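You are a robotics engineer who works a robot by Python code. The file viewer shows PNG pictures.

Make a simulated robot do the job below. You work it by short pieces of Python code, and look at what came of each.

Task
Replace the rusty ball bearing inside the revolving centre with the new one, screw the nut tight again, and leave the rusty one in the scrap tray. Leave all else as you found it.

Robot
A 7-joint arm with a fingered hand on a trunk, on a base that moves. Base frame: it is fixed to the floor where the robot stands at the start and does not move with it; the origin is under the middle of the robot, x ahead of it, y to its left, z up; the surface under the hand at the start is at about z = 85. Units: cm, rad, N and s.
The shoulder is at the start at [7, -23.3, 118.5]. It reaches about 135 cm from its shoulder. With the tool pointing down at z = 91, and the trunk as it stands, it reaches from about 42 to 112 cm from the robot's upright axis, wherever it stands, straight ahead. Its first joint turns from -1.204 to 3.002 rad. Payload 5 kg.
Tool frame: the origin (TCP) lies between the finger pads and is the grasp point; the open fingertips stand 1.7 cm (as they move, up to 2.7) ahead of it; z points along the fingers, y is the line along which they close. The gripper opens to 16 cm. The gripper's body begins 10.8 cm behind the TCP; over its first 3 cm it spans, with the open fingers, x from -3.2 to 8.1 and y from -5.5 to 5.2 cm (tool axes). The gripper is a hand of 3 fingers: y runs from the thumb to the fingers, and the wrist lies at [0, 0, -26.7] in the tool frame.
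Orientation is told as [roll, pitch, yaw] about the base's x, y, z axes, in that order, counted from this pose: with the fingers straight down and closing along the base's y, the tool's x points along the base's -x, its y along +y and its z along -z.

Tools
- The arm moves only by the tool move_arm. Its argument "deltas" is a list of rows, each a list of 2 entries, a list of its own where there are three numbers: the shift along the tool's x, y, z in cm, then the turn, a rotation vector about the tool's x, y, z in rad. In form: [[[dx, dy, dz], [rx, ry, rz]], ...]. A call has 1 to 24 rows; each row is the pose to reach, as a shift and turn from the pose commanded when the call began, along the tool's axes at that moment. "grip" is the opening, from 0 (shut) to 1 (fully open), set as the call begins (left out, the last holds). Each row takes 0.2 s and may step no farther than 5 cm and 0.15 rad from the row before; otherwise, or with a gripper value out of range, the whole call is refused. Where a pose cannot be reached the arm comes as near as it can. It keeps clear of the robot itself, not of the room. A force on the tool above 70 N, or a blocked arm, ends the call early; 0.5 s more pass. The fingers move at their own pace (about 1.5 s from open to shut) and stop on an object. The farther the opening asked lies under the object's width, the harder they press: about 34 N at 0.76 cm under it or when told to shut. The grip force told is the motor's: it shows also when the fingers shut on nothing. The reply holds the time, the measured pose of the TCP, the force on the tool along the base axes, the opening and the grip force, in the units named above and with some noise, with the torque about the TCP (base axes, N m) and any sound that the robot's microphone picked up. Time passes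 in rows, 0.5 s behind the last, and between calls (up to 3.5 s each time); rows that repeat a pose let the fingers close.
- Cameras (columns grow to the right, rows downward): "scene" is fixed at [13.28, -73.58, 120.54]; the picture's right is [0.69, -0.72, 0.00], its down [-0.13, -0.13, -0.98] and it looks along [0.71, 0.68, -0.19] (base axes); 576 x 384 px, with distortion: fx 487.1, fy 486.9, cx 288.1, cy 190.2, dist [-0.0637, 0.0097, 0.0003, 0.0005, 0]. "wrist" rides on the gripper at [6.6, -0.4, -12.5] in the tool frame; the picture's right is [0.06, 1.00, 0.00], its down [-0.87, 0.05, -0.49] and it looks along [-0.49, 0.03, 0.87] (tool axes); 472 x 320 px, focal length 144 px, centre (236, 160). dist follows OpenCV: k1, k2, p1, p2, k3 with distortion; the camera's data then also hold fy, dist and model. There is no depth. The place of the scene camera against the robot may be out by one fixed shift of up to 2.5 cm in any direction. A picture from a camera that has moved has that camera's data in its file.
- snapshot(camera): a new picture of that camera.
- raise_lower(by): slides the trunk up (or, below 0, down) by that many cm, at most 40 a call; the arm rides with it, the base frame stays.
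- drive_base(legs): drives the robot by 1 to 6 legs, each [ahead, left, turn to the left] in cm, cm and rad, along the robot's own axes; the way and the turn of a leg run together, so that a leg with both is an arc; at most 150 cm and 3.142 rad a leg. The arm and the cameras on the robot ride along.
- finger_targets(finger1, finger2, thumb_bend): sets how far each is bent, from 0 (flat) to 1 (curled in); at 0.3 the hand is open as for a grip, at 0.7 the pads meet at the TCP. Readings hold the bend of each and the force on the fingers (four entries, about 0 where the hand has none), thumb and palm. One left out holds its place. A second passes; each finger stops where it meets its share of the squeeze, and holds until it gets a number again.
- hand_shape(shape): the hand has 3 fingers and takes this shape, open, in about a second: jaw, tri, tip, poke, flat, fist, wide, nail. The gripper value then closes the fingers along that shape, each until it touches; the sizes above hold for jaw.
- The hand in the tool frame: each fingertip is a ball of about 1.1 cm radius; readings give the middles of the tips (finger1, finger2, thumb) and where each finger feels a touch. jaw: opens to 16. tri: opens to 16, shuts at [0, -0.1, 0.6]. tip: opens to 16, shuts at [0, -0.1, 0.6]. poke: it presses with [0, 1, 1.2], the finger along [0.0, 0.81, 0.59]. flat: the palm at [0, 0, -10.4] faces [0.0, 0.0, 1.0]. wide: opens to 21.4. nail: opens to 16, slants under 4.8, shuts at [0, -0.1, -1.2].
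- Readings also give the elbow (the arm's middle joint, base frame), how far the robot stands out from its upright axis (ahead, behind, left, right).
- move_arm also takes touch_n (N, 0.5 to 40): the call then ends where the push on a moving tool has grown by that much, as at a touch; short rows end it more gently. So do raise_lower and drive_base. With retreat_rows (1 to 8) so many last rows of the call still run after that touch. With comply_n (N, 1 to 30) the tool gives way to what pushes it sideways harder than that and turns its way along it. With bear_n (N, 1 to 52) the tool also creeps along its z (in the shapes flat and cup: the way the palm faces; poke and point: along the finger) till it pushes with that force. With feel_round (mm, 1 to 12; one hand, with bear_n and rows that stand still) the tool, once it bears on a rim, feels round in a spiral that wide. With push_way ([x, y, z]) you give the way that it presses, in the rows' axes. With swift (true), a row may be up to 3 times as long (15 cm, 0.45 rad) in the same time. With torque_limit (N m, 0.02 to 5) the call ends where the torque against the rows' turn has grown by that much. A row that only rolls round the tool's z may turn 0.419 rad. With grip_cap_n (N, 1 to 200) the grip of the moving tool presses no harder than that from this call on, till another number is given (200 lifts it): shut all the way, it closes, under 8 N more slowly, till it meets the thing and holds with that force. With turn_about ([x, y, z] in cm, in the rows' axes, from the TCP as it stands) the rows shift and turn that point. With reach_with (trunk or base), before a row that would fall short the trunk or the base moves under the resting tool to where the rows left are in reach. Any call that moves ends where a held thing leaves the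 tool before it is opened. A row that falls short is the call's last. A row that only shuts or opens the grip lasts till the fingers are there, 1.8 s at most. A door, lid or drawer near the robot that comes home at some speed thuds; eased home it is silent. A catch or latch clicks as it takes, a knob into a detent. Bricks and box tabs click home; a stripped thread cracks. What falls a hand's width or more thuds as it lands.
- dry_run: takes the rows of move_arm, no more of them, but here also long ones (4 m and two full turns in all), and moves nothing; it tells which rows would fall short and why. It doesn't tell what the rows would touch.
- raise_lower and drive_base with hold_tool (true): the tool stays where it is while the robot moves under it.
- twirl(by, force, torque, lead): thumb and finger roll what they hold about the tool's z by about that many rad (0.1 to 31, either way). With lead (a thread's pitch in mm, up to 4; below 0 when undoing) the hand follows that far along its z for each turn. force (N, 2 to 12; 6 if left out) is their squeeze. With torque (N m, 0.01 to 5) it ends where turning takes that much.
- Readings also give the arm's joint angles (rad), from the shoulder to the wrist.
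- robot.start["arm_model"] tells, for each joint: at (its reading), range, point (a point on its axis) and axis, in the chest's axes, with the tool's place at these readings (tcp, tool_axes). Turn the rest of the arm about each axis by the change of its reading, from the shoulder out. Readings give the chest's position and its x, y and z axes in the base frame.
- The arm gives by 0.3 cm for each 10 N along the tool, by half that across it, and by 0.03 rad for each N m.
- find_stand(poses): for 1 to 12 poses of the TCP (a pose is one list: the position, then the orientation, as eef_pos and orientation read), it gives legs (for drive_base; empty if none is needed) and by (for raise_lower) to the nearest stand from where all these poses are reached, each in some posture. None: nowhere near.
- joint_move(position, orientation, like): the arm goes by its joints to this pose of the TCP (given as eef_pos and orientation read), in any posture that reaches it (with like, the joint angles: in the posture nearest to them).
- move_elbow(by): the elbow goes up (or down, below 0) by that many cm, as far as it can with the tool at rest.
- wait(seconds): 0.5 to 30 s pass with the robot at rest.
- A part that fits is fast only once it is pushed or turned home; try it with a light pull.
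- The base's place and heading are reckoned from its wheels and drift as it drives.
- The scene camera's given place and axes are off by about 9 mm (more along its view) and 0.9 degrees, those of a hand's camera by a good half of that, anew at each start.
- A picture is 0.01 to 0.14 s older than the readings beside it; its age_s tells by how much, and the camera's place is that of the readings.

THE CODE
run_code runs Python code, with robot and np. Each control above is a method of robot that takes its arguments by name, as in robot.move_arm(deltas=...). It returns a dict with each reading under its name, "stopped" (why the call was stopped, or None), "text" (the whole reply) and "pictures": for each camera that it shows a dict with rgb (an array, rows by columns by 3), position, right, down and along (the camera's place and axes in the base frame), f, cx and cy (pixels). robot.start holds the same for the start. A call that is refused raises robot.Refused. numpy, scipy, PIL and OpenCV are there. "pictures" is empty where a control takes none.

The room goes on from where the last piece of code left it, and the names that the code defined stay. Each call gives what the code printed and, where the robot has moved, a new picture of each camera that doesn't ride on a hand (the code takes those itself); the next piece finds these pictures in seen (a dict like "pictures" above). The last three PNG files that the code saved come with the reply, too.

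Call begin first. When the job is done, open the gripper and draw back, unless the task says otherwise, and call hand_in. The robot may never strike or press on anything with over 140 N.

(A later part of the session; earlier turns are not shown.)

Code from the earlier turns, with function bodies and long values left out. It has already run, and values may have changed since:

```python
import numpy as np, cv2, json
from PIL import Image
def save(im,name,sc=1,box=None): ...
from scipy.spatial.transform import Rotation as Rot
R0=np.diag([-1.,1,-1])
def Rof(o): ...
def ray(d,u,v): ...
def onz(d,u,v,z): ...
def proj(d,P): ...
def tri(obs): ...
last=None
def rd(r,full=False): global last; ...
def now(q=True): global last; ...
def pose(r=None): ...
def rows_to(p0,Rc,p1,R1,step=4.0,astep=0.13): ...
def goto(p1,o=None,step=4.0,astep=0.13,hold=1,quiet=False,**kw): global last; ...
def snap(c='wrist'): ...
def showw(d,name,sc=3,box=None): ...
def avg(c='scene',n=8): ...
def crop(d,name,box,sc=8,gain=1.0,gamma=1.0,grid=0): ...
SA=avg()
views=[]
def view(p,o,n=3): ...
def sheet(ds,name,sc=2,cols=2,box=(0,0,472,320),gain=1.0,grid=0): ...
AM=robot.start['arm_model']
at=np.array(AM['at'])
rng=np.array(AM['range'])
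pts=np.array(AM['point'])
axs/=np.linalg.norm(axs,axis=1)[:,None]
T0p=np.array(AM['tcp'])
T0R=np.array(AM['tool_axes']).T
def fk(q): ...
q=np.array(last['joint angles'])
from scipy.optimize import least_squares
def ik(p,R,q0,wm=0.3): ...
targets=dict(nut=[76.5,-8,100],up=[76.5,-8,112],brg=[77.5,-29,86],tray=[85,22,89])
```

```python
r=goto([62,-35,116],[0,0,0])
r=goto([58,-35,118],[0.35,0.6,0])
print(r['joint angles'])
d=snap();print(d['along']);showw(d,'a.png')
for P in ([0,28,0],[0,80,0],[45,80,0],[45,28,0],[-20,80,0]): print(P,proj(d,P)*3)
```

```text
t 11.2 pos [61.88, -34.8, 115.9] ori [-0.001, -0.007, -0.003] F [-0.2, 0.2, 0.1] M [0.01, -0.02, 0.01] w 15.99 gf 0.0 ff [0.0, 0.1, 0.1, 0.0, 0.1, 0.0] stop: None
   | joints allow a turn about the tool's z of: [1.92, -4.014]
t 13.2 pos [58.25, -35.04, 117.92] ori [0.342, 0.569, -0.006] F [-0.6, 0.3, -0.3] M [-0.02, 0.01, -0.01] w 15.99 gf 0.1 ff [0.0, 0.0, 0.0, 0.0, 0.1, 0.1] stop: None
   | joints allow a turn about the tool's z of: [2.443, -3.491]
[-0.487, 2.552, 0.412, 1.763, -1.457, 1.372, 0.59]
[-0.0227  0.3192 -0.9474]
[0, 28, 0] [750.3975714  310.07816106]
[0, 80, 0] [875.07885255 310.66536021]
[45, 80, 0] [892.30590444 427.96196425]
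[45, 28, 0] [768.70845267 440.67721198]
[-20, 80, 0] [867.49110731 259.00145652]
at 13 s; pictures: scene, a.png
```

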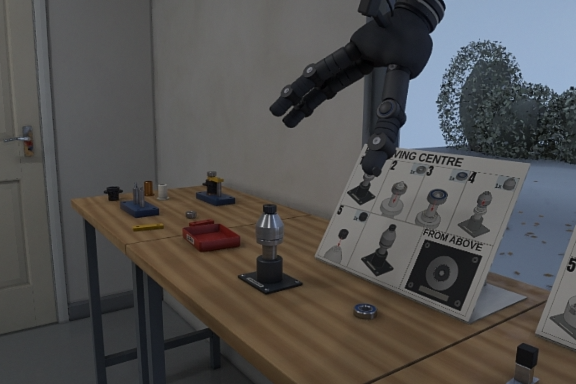

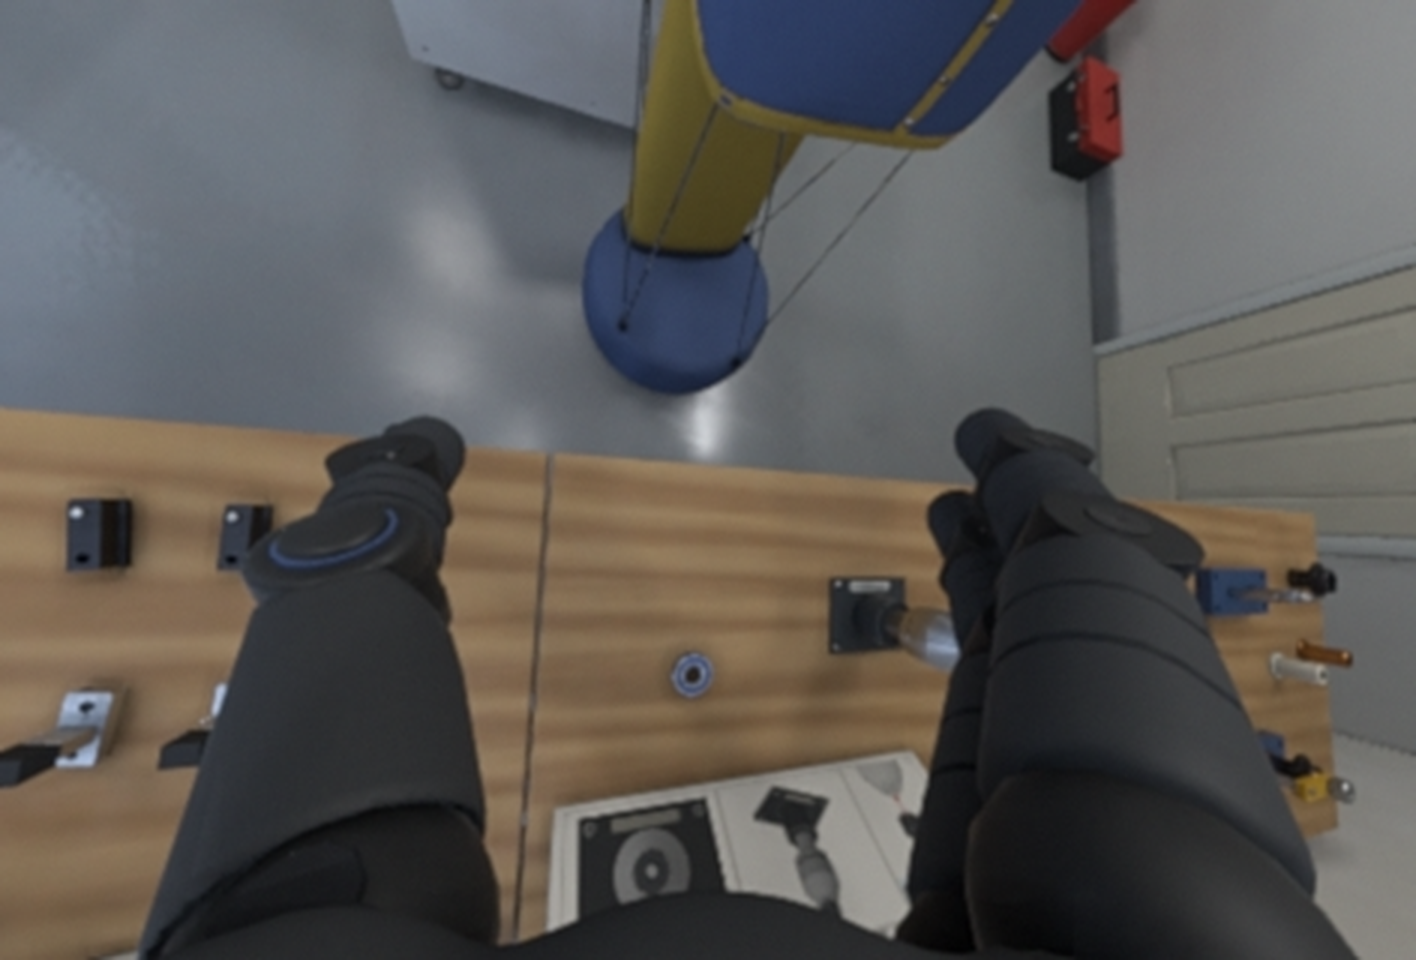

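```python
for dz in (0,8):
  for bx,by in ((18,42),(18,50),(24,42),(24,50)):
    out=[]
    for n,p in targets.items():
        qq,e,m=ik(np.array(p)-[bx,by,118.4+dz],R0,at); out.append(f'{n} e{e:.1f} m{m:.2f}')
    print(dz,bx,by,out)
r=goto([58,-48,116],[0,0,0])
r=rd(robot.drive_base(legs=[[20,48,0]]),True)
```

```text
0 18 42 ['nut e0.0 m0.33', 'up e0.0 m0.23', 'brg e0.0 m0.46', 'tray e0.0 m0.05']
0 18 50 ['nut e0.0 m0.34', 'up e0.0 m0.23', 'brg e0.0 m0.47', 'tray e0.0 m0.14']
0 24 42 ['nut e0.0 m0.30', 'up e0.0 m0.25', 'brg e0.0 m0.48', 'tray e0.0 m0.09']
0 24 50 ['nut e0.0 m0.35', 'up e0.0 m0.24', 'brg e0.0 m0.49', 'tray e0.0 m0.18']
8 18 42 ['nut e0.0 m0.38', 'up e0.0 m0.30', 'brg e0.0 m0.52', 'tray e0.0 m0.03']
8 18 50 ['nut e0.0 m0.40', 'up e0.0 m0.30', 'brg e0.0 m0.53', 'tray e0.0 m0.12']
8 24 42 ['nut e0.0 m0.28', 'up e0.0 m0.31', 'brg e0.0 m0.56', 'tray e0.0 m0.06']
8 24 50 ['nut e0.0 m0.38', 'up e0.0 m0.32', 'brg e0.0 m0.58', 'tray e0.0 m0.16']
t 15.2 pos [58.0, -48.15, 116.1] ori [-0.006, 0.003, -0.001] F [-0.5, -0.7, 0.6] M [0.0, 0.0, -0.02] w 15.99 gf 0.1 ff [0.1, 0.1, 0.1, 0.0, 0.1, 0.1] stop: None
   | joints allow a turn about the tool's z of: [2.269, -3.84]
t 18.3 pos [77.91, 0.13, 115.95] ori [-0.004, 0.003, 0.001] F [-0.7, 0.4, 0.3] M [0.03, -0.04, 0.01] w 15.99 gf 0.0 ff [0.1, 0.0, 0.0, 0.1, 0.0, 0.1] stop: None
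   | time: 18.3
   | eef_pos: [77.91, 0.13, 115.95]
   | orientation: [-0.004, 0.003, 0.001]
   | wrist_force: [-0.7, 0.4, 0.3]
   | moment: [0.03, -0.04, 0.01]
   | width: 15.99
   | grasp_force: 0.0
   | shape: jaw
   | bend: [0.3, 0.3, 0.3]
   | finger forces: [0.1, 0.0, 0.0, 0.1, 0.0, 0.1]
   | fingertips: [[1.55, 9.06, 0.62], [-1.53, 8.99, 0.64], [0.01, -9.16, 0.53]]
   | joint angles: [-0.131, 2.377, 0.278, 2.033, -1.216, 0.726, 0.771]
   | elbow: [36.02, -12.84, 159.11]
   | trunk travel left (down, up): [-57.4, 36.6]
   | robot x, y, heading: [20.03, 47.89, 0.001]
   | stands out: [64.4, 28.0, 28.0, 72.4]
   | chest position: [20.14, 47.68, 118.44]
   | chest axes: [[1.0, 0.0008, -0.0023], [-0.0008, 1.0, 0.0057], [0.0023, -0.0057, 1.0]]
at 18 s; pictures: scene
```

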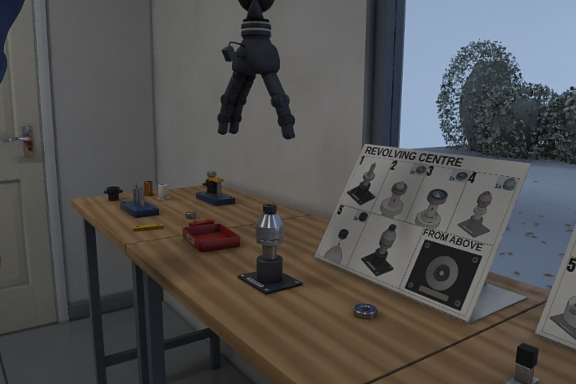

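```python
rd(robot.raise_lower(by=5))
views=[]
view([76.5,-8,113],[0,0,0])
view([76.5,-8,106],[0,0,0])
view([76.5,-8,106],[0,0,-0.8])
view([76.5,-8,106],[0,0,-1.6])
view([76.5,-8,106],[0,0,0.8])
view([76.5,-8,106],[0,0,1.6])
print(last['text'])
sheet(views,'a.png',2,2,box=(36,20,436,260))
```

```text
t 19.5 pos [77.75, 0.21, 121.0] ori [-0.004, 0.005, -0.001] F [0.5, -0.5, -0.2] M [0.0, 0.02, -0.01] w 15.99 gf 0.0 ff [0.0, 0.0, 0.0, 0.0, 0.1, 0.0] stop: None
0 [76.47, -7.97, 113.18] [-0.004, 0.001, 0.002] [-0.112, 2.26, 0.122, 2.037, -1.206, 0.583, 0.66]
1 [76.59, -8.02, 105.96] [0.003, -0.001, 0.002] [-0.182, 2.194, 0.101, 2.077, -1.147, 0.468, 0.7]
2 [76.62, -8.12, 105.96] [0.003, -0.004, -0.802] [-0.192, 2.15, 0.154, 2.073, -1.213, 0.449, 1.491]
3 [76.51, -7.86, 106.01] [-0.006, 0.002, -1.596] [-0.201, 2.152, 0.159, 2.072, -1.215, 0.456, 2.286]
4 [76.38, -7.99, 106.07] [-0.001, 0.0, 0.792] [-0.166, 2.307, -0.014, 2.091, -0.988, 0.501, -0.058]
5 [76.71, -8.0, 105.86] [-0.001, 0.0, 1.6] [-0.171, 2.325, -0.028, 2.087, -0.962, 0.51, -0.862]
time: 35.4
eef_pos: [76.71, -8.0, 105.86]
orientation: [-0.001, 0.0, 1.6]
wrist_force: [-1.1, -0.8, 0.4]
mean force: [0.08, -0.09, -0.12]
moment: [-0.02, 0.01, -0.02]
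width: 15.99
grasp_force: 0.1
shape: jaw
bend: [0.3, 0.3, 0.3]
finger forces: [0.0, 0.0, 0.0, 0.0, 0.0, 0.0]
fingertips: [[1.55, 9.06, 0.62], [-1.53, 8.99, 0.64], [0.01, -9.16, 0.53]]
joint angles: [-0.171, 2.325, -0.028, 2.087, -0.962, 0.51, -0.862]
elbow: [37.27, -15.88, 160.75]
trunk travel left (down, up): [-62.4, 31.6]
robot x, y, heading: [19.68, 48.36, 0.002]
stands out: [67.3, 28.0, 28.0, 75.0]
chest position: [20.26, 47.69, 123.36]
chest axes: [[1.0, 0.0006, -0.0026], [-0.0006, 1.0, 0.0054], [0.0026, -0.0054, 1.0]]
at 35 s; pictures: scene, a.png
```

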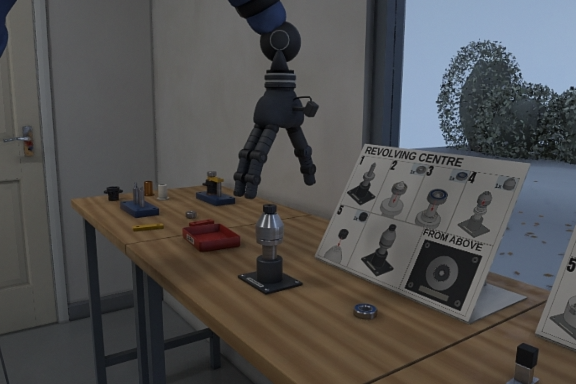

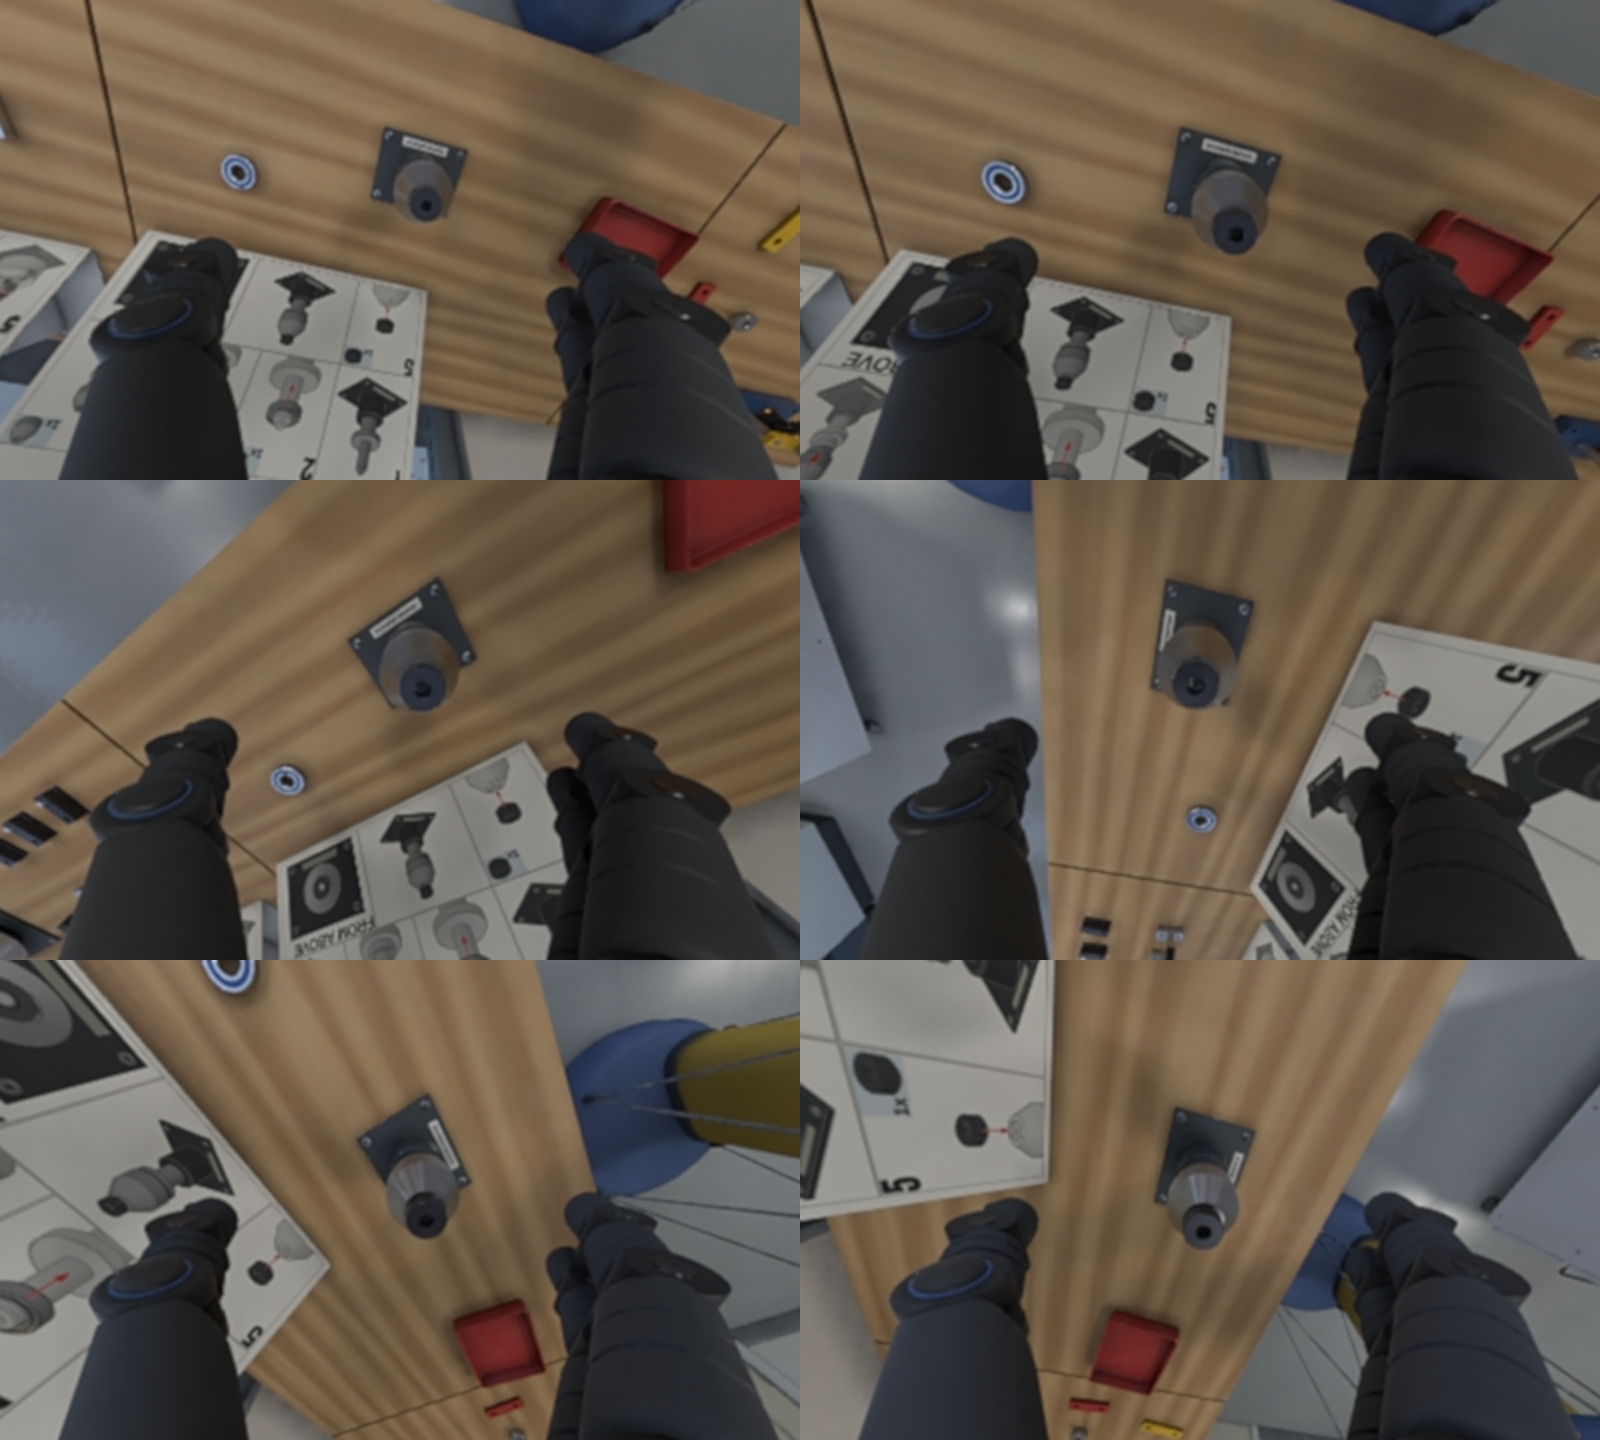

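```python
sheet(views,'a.png',7,3,box=(205,60,285,170),gain=1.6,grid=10)
```

```text
at 35 s; pictures: a.png
```

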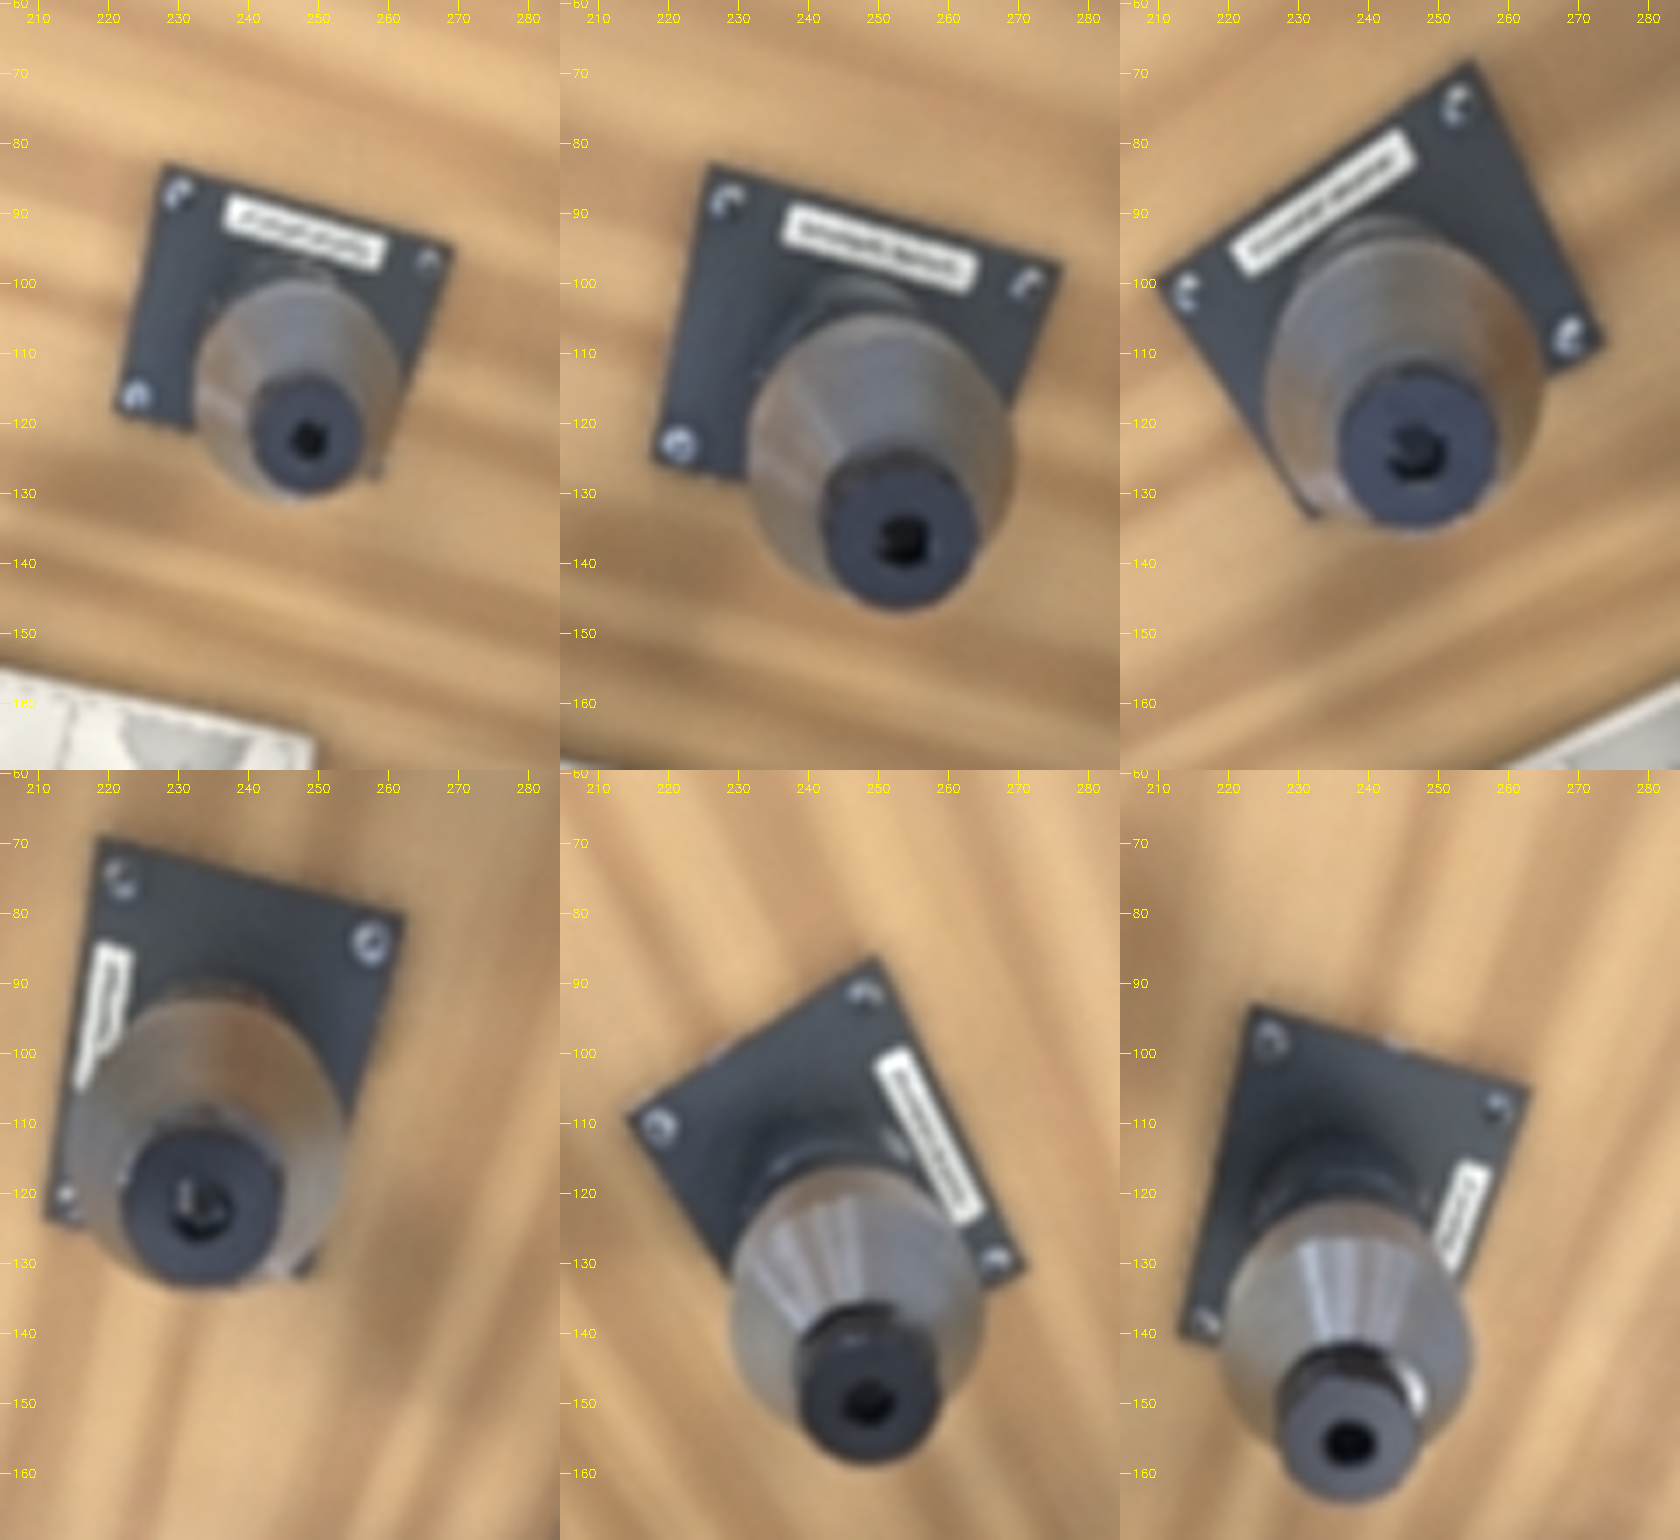

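```python
def sp(X,Y,box=(205,60),sc=7,W=560,H=770): return (box[0]+(X%W)/sc-.5, box[1]+(Y%H)/sc-.5)
OBS=[]
for i,dd in enumerate([dict(A=(178,192),B=(430,262),C=(136,395),N=(309,440)),dict(A=(727,199),B=(1027,282),C=(679,444),N=(903,541)),dict(A=(1187,292),B=(1458,104),D=(1570,336),N=(1417,452)),dict(B=(121,878),D=(370,943),N=(202,1210)),dict(A=(865,993),B=(996,1260),C=(659,1126),N=(868,1403)),dict(C=(1270,1040),A=(1498,1106),N=(1350,1443))]):
    for k,v in dd.items(): OBS.append((i,k,*sp(*v)))
for k in 'ABCDN':
    print(k,tri([(views[i],u,v) for i,kk,u,v in OBS if kk==k]))
goto([76.5,-8,108],[0,0,0],quiet=True)
view([77,-27,108],[0,0,0])
view([77,-29,94],[0,0,0])
view([77,-29,94],[0,0,-1.4])
view([77,-29,94],[0,0,1.4])
sheet(views[6:],'a.png',2,2,box=(36,20,436,260))
```

```text
A (array([71.63792681, -9.80241541, 85.26832594]), [array([0.2, 0.5]), array([ 0.3, -0.2]), array([-0.1,  0.1]), array([-0. , -0.1]), array([ 0.3, -0.3])])
B (array([73.31356377, -0.64179204, 85.58843131]), [array([-0.4,  0.4]), array([ 0.5, -0. ]), array([-0.5,  0.3]), array([ 0.1, -0.5]), array([ 0.3, -0.2])])
C (array([ 78.80010366, -11.1073672 ,  85.76305547]), [array([0.2, 0.7]), array([ 0.1, -0.2]), array([ 0.1, -0.1]), array([ 0.5, -0.4])])
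D (array([80.27875151, -1.98639351, 86.52918217]), [array([-0.2,  0.4]), array([-0.2, -0.4])])
N (array([ 76.07194031,  -5.81079541, 101.14824077]), [array([0.2, 0.5]), array([ 0.5, -0.2]), array([-0.6,  0.9]), array([ 0.1, -0.4]), array([ 0.5, -0.1]), array([ 0.3, -0.5])])
6 [76.86, -27.02, 108.23] [-0.005, 0.003, 0.005] [-0.115, 2.192, -0.134, 1.747, -1.189, 0.552, 0.276]
7 [77.07, -28.99, 93.84] [0.0, -0.001, -0.003] [-0.246, 2.056, -0.155, 1.745, -1.066, 0.384, 0.302]
8 [76.99, -29.12, 93.97] [0.0, -0.001, -1.401] [-0.225, 1.963, -0.061, 1.73, -1.21, 0.323, 1.655]
9 [77.13, -28.91, 94.19] [0.007, 0.001, 1.396] [-0.337, 2.293, -0.354, 1.778, -0.691, 0.515, -0.948]
at 52 s; pictures: scene, a.png
```

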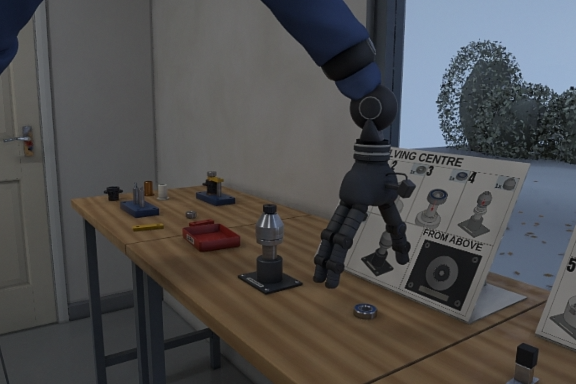

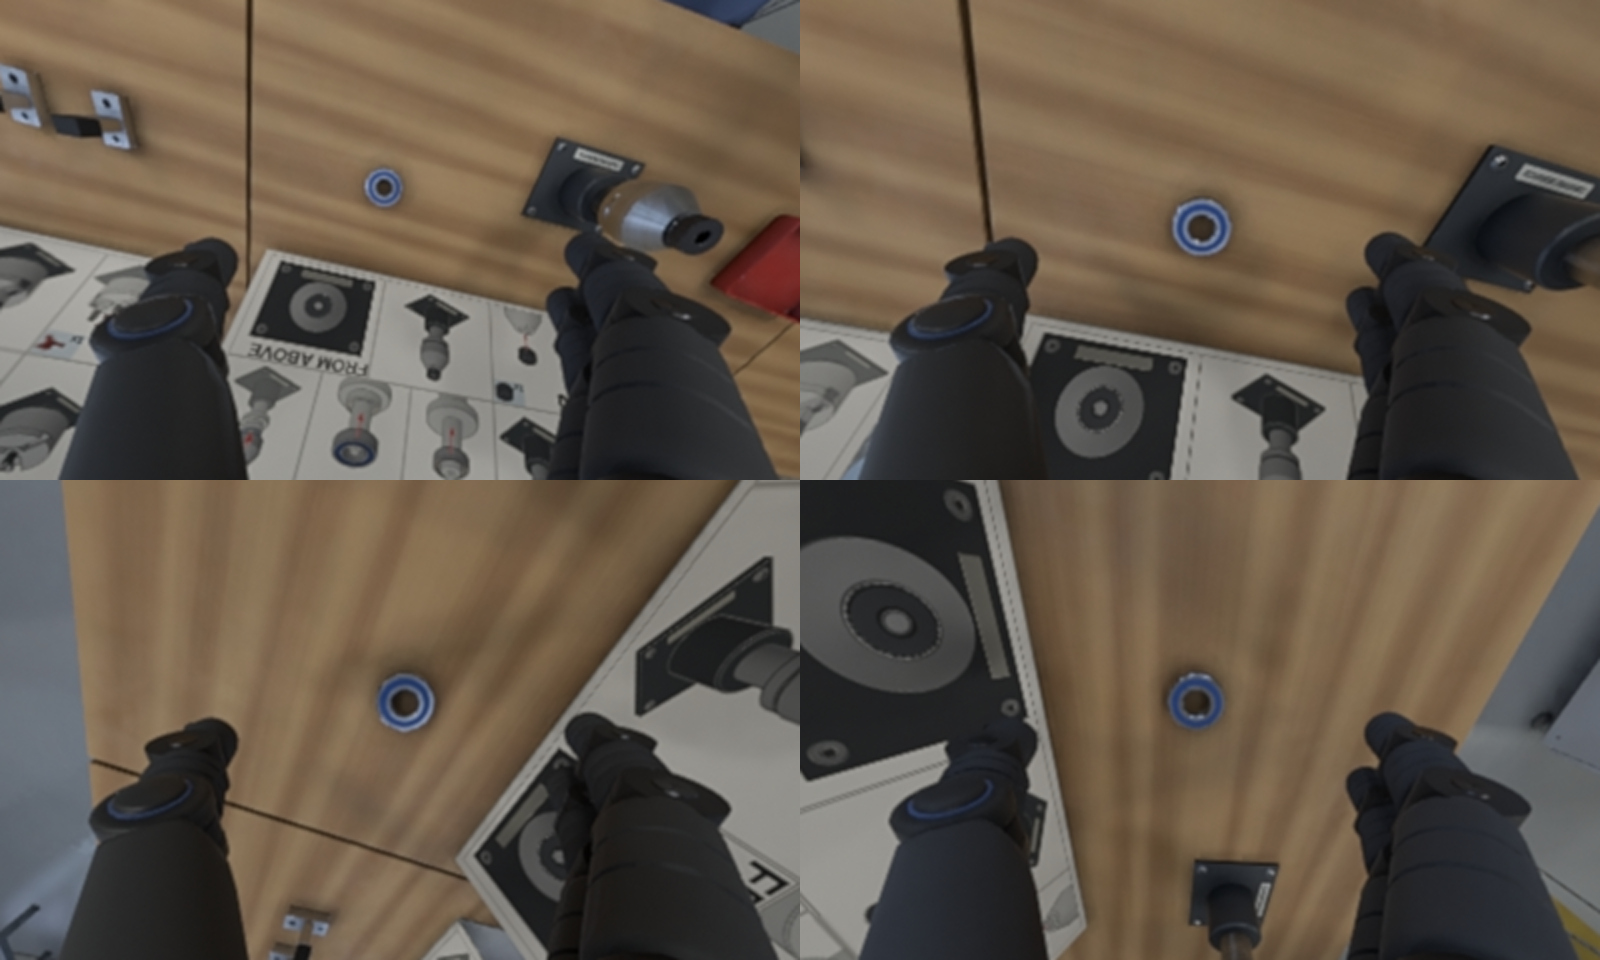

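```python
goto([76,-29,96],[0,0,0])
def blue(d,guess,rad=22):
    a=np.asarray(d['rgb'],float); b=np.clip(a[...,2]-0.5*(a[...,0]+a[...,1])-12,0,None)
    yy,xx=np.mgrid[:a.shape[0],:a.shape[1]]
    m=((xx-guess[0])**2+(yy-guess[1])**2<rad**2)
    w=np.minimum(b*m,0.6*(b*m).max())
    return (w*xx).sum()/w.sum(),(w*yy).sum()/w.sum()
OBS=[o for o in OBS if o[1]!='G']
for i in (0,1,2,3,6,7,8,9):
    g=proj(views[i],[77.3,-28.8,86.2]); c=blue(views[i],g,18); OBS.append((i,'G',*c)); print(i,g,c)
OBS+= [(6,'N',36+703/2-.5,20+236/2-.5)]
print(tri([(views[i],u,v) for i,kk,u,v in OBS if kk=='G']))
def camR(d): return np.array([d['right'],d['down'],d['along']]).T
def corr(d,x):
    e=dict(d);Rc=camR(d); e['position']=np.array(d['position'])+Rc@x[:3]; Rn=Rc@Rot.from_rotvec(x[3:6]).as_matrix()
    e['right'],e['down'],e['along']=Rn.T; return e
def ba(OBS):
    names=sorted({o[1] for o in OBS})
    P0=np.concatenate([tri([(views[i],u,v) for i,kk,u,v in OBS if kk==k])[0] for k in names])
    def f(x):
        r=[(proj(corr(views[i],x),x[6+3*names.index(k):9+3*names.index(k)])-[u,v])/0.4 for i,k,u,v in OBS]
        return np.r_[np.concatenate(r),x[:3]/0.35,x[3:6]/0.007]
    s=least_squares(f,np.r_[np.zeros(6),P0]); C=np.sqrt(np.diag(np.linalg.inv(s.jac.T@s.jac)))
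    print('cam',s.x[:6].round(4),C[:6].round(4),'rms',np.sqrt(np.mean(s.fun[:-6]**2))*0.4)
    out={k:s.x[6+3*j:9+3*j] for j,k in enumerate(names)}
    for j,k in enumerate(names): print(k,out[k].round(2),C[6+3*j:9+3*j].round(2))
    return s.x[:6],out
CX,PT=ba(OBS)
```

```text
t 54.9 pos [75.86, -28.98, 95.91] ori [0.004, -0.01, 0.002] F [0.0, 0.7, -0.5] M [0.01, -0.02, 0.01] w 15.99 gf 0.1 ff [0.0, 0.1, 0.0, 0.0, 0.0, 0.0] stop: None
   | joints allow a turn about the tool's z of: [2.793, -3.665]
0 [156.07814177 106.66538268] (np.float64(154.61379939725796), np.float64(105.52988242285326))
1 [138.81546148 111.06886561] (np.float64(137.32669607726243), np.float64(110.74126624537973))
2 [179.94845724 169.88368082] (np.float64(179.33600880199126), np.float64(169.96363767540853))
3 [236.63786231 188.49572146] (np.float64(236.2381245536704), np.float64(189.40951513211357))
6 [228.45902926 114.1034354 ] (np.float64(227.28938226578526), np.float64(113.12608160474129))
7 [237.41869188 134.98053589] (np.float64(236.30548539896313), np.float64(132.93183048726317))
8 [239.14792991 130.28726308] (np.float64(238.27079004196713), np.float64(130.87446152022613))
9 [232.71850218 132.91932461] (np.float64(233.613599642793), np.float64(130.21337132493406))
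(array([ 77.15142124, -29.07564648,  86.1285902 ]), [array([0.4, 0.4]), array([ 0.2, -0.5]), array([-0.4,  0. ]), array([-0.1, -0.4]), array([0. , 0.2]), array([-0.7,  0.8]), array([-0.6,  0.8]), array([-0.1,  0.6])])
cam [ 0.0242  0.0728  0.0524 -0.0018 -0.002   0.0062] [0.0481 0.1804 0.3042 0.0026 0.0019 0.002 ] rms 0.3365527569421245
A [71.73 -9.71 85.99] [0.05 0.04 0.48]
B [73.44 -0.78 86.35] [0.05 0.07 0.48]
C [ 78.74 -11.03  86.47] [0.08 0.05 0.55]
D [80.24 -2.14 87.28] [0.14 0.06 0.78]
G [ 77.16 -29.03  86.25] [0.03 0.03 0.36]
N [ 76.1   -5.84 101.43] [0.03 0.03 0.35]
at 55 s; pictures: scene
```

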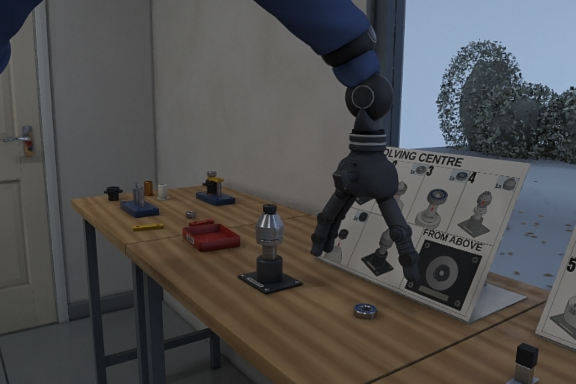

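```python
goto([66,-26,96],[0,0,0],quiet=True)
Z=[[0,0,0],[0,0,0]]
def grip(g,n=2,**kw):
    global last
    r=robot.move_arm(deltas=[Z]*n,grip=g,**kw); last=r; return r
ims=[];sc=[]
for sh in ('tri','tip','nail'):
    r=robot.hand_shape(shape=sh); print(sh,r['width'],r['fingertips'],r['bend'])
    for g in (0.4,0.25,0.15):
        r=grip(g,1); r=now(); print(' ',g,r['width'],r['fingertips'],r['bend'])
        if g in(0.4,0.15): ims.append(snap()); sc.append(snap('scene'))
sheet(ims,'a.png',2,2,box=(86,60,386,300),gain=1.8)
sheet(sc,'b.png',3,2,box=(240,150,440,320),gain=1.8)
```

```text
tri 15.99 [[1.55, 9.06, 0.62], [-1.53, 8.99, 0.64], [0.01, -9.16, 0.53]] [0.3, 0.3, 0.3]
  0.4 6.33 [[1.52, 4.06, 0.73], [-1.52, 4.25, 0.75], [-0.03, -4.42, 0.47]] [0.54, 0.54, 0.54]
  0.25 3.96 [[1.52, 3.06, 0.54], [-1.54, 3.04, 0.67], [-0.04, -3.23, 0.55]] [0.6, 0.6, 0.6]
  0.15 2.26 [[1.47, 2.26, 0.72], [-1.51, 2.33, 0.75], [-0.03, -2.36, 0.48]] [0.64, 0.64, 0.64]
tip 15.98 [[1.49, 8.99, 0.65], [-1.44, 8.95, 0.7], [0.02, -8.96, 0.54]] [0.3, 0.3, 0.31]
  0.4 6.48 [[1.47, 4.38, 0.64], [-1.56, 4.18, 0.6], [-0.09, -4.42, 0.5]] [0.54, 0.54, 0.54]
  0.25 3.86 [[1.42, 3.04, 0.64], [-1.42, 2.97, 0.61], [-0.02, -3.08, 0.54]] [0.6, 0.6, 0.6]
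  0.15 2.35 [[1.53, 2.32, 0.7], [-1.48, 2.27, 0.58], [-0.05, -2.43, 0.52]] [0.64, 0.64, 0.64]
nail 15.89 [[1.57, 8.88, 0.68], [-1.56, 8.91, 0.79], [-0.04, -9.1, 0.45]] [0.31, 0.31, 0.32]
  0.4 6.33 [[1.48, 4.18, -0.03], [-1.5, 4.2, 0.0], [0.04, -4.4, -0.1]] [0.55, 0.55, 0.45]
  0.25 4.0 [[1.55, 2.99, -1.17], [-1.49, 3.15, -1.13], [0.0, -3.19, -1.31]] [0.65, 0.64, 0.5]
  0.15 2.46 [[1.48, 2.29, -1.07], [-1.55, 2.26, -1.21], [-0.08, -2.36, -1.27]] [0.69, 0.7, 0.54]
at 78 s; pictures: scene, a.png, b.png
```

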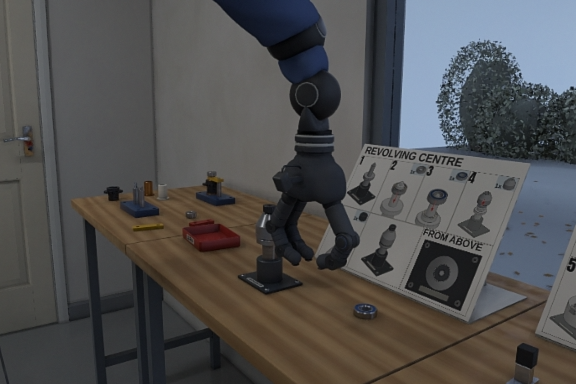

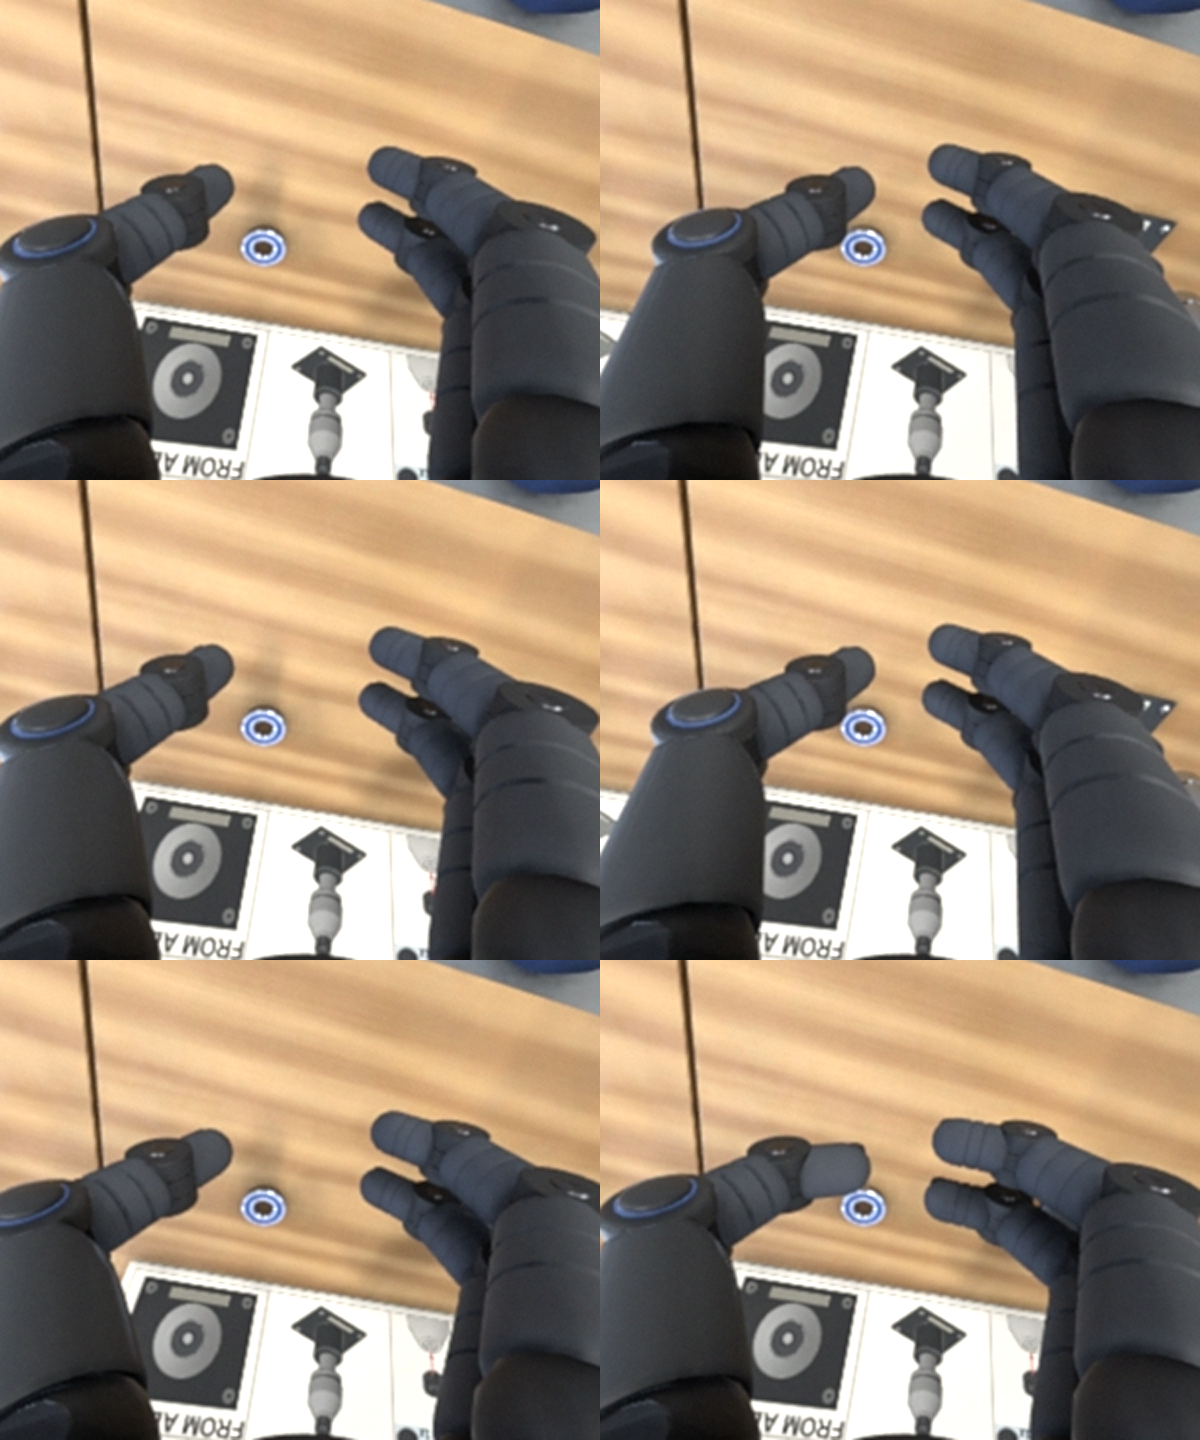

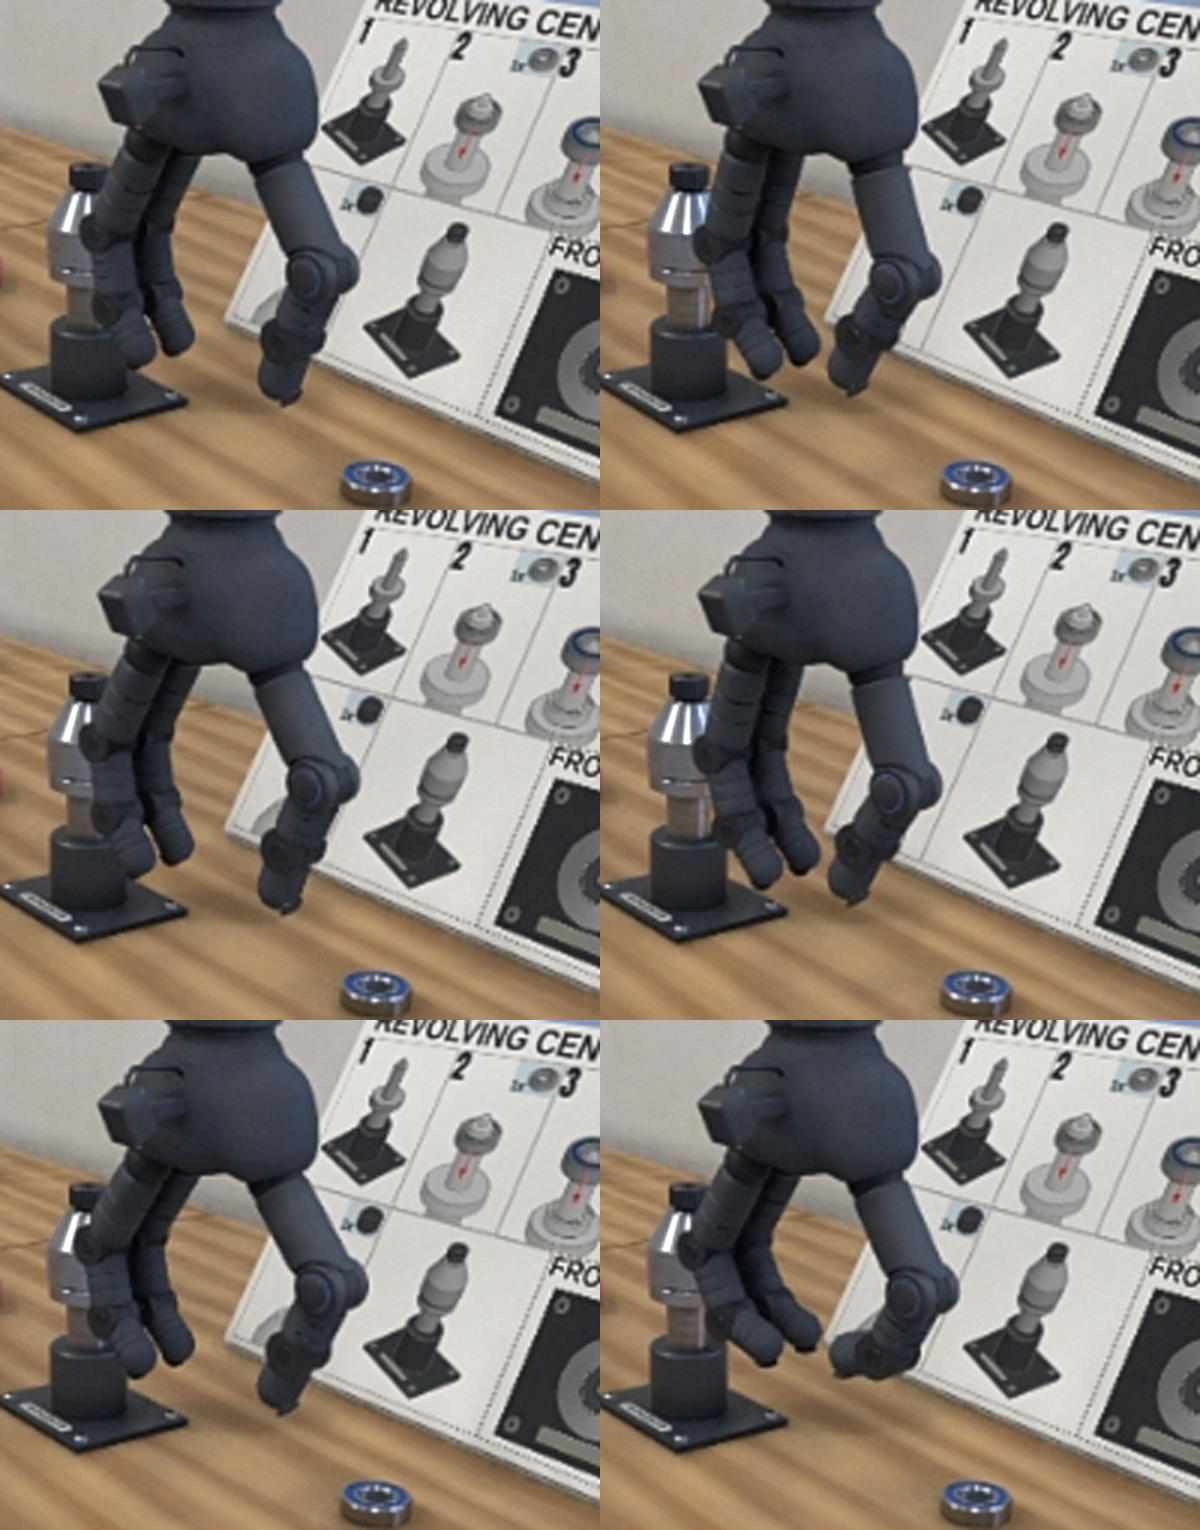

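```python
robot.hand_shape(shape='tip'); grip(0.22,1); now()
goto([66,-26,88.5],[0,0,0],hold=2)
def down(dz,tn=2,step=0.2,**kw):
    global last
    n=int(np.ceil(dz/step)); 
    p,Rc=pose()
    r=robot.move_arm(deltas=[[(Rc.T@[0,0,-dz*(i+1)/n]).tolist(),[0,0,0]] for i in range(n)],touch_n=tn,**kw); last=r; return r
r=rd(down(3,2,0.15),True)
r=now(False)
goto([66,-26,92],[0,0,0])
```

```text
t 83.4 pos [65.91, -26.12, 88.39] ori [0.002, 0.0, 0.002] F [0.5, 0.1, 0.1] M [0.0, 0.02, -0.02] w 3.51 gf 0.0 ff [0.1, 0.0, 0.1, 0.1, 0.1, 0.1] stop: None
   | mean force: [0.17, -0.1, -0.39]
   | joints allow a turn about the tool's z of: [2.618, -3.665]
t 86.3 pos [65.92, -26.11, 86.87] ori [0.002, 0.0, 0.002] F [-0.7, 0.5, 0.0] M [-0.02, 0.04, -0.01] w 3.51 gf 0.1 ff [0.1, 0.0, 0.0, 0.1, 0.1, 0.1] stop: stopped in row 12: the force on the tool changed by as much as was asked; the commanded pose now lies on the row's line, as far along as the tool got
   | time: 86.3
   | eef_pos: [65.92, -26.11, 86.87]
   | orientation: [0.002, 0.0, 0.002]
   | wrist_force: [-0.7, 0.5, 0.0]
   | moment: [-0.02, 0.04, -0.01]
   | width: 3.51
   | grasp_force: 0.1
   | shape: tip
   | bend: [0.61, 0.61, 0.61]
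   | finger forces: [0.1, 0.0, 0.0, 0.1, 0.1, 0.1]
   | fingertips: [[1.54, 2.84, 0.61], [-1.43, 2.88, 0.67], [0.0, -2.83, 0.49]]
   | joint angles: [0.028, 2.033, -0.536, 1.983, -0.935, 0.232, 0.354]
   | elbow: [29.67, -26.23, 146.92]
   | joints allow a turn about the tool's z of: [2.618, -3.665]
   | trunk travel left (down, up): [-62.5, 31.5]
   | robot x, y, heading: [19.68, 48.36, 0.002]
   | stands out: [51.5, 28.0, 28.0, 84.0]
   | chest position: [20.12, 47.43, 123.35]
   | chest axes: [[1.0, 0.0006, -0.0019], [-0.0006, 1.0, 0.0064], [0.0019, -0.0064, 1.0]]
   | stopped in row 12: the force on the tool changed by as much as was asked; the commanded pose now lies on the row's line, as far along as the tool got
t 86.9 pos [65.92, -25.9, 86.97] ori [0.002, 0.0, 0.002] F [0.3, -0.4, -0.2] M [0.02, 0.02, 0.0] w 3.51 gf 0.1 ff [0.0, 0.0, 0.0, 0.0, 0.0, 0.0] stop: None
   | mean force: [-0.25, 0.1, -0.16]
t 88.4 pos [65.8, -26.0, 91.85] ori [0.002, -0.002, 0.002] F [-0.1, -0.6, 0.2] M [-0.03, 0.0, 0.0] w 3.5 gf 0.0 ff [0.0, 0.0, 0.1, 0.0, 0.0, 0.0] stop: None
   | joints allow a turn about the tool's z of: [2.618, -3.491]
at 88 s; pictures: scene
```

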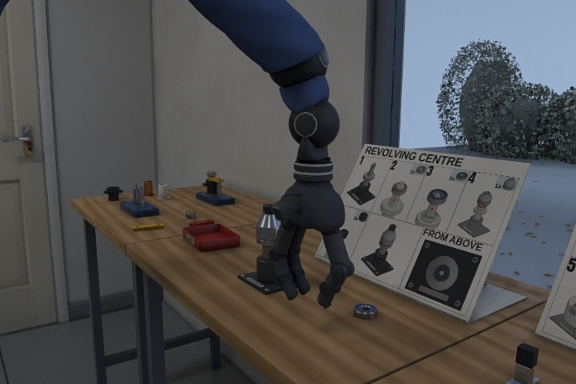

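```python
A=[];C=[]
for i in range(12):
    r=now(); A.append(r['eef_pos']+r['orientation']+r['mean force']+r['moment']); C.append(snap()['position'])
A=np.array(A);print(A.mean(0).round(3),A.std(0).round(3));print(A[:,:3]);print(np.array(C))
```

```text
[ 6.5961e+01 -2.6011e+01  9.1839e+01  2.0000e-03  0.0000e+00  2.0000e-03
  0.0000e+00 -6.2000e-02  1.7000e-02  0.0000e+00 -7.0000e-03 -7.0000e-03] [0.003 0.003 0.003 0.    0.    0.    0.228 0.212 0.216 0.016 0.017 0.013]
[[ 65.97 -26.02  91.83]
 [ 65.96 -26.01  91.84]
 [ 65.96 -26.01  91.84]
 [ 65.96 -26.01  91.84]
 [ 65.96 -26.01  91.84]
 [ 65.96 -26.01  91.84]
 [ 65.96 -26.01  91.84]
 [ 65.96 -26.01  91.84]
 [ 65.96 -26.01  91.84]
 [ 65.96 -26.01  91.84]
 [ 65.96 -26.01  91.84]
 [ 65.96 -26.01  91.84]]
[[ 59.08 -26.61 104.42]
 [ 59.07 -26.6  104.43]
 [ 59.07 -26.6  104.43]
 [ 59.07 -26.6  104.43]
 [ 59.07 -26.6  104.43]
 [ 59.07 -26.6  104.43]
 [ 59.07 -26.6  104.43]
 [ 59.07 -26.6  104.43]
 [ 59.07 -26.6  104.43]
 [ 59.07 -26.6  104.43]
 [ 59.07 -26.6  104.43]
 [ 59.07 -26.6  104.43]]
at 95 s; pictures: scene
```

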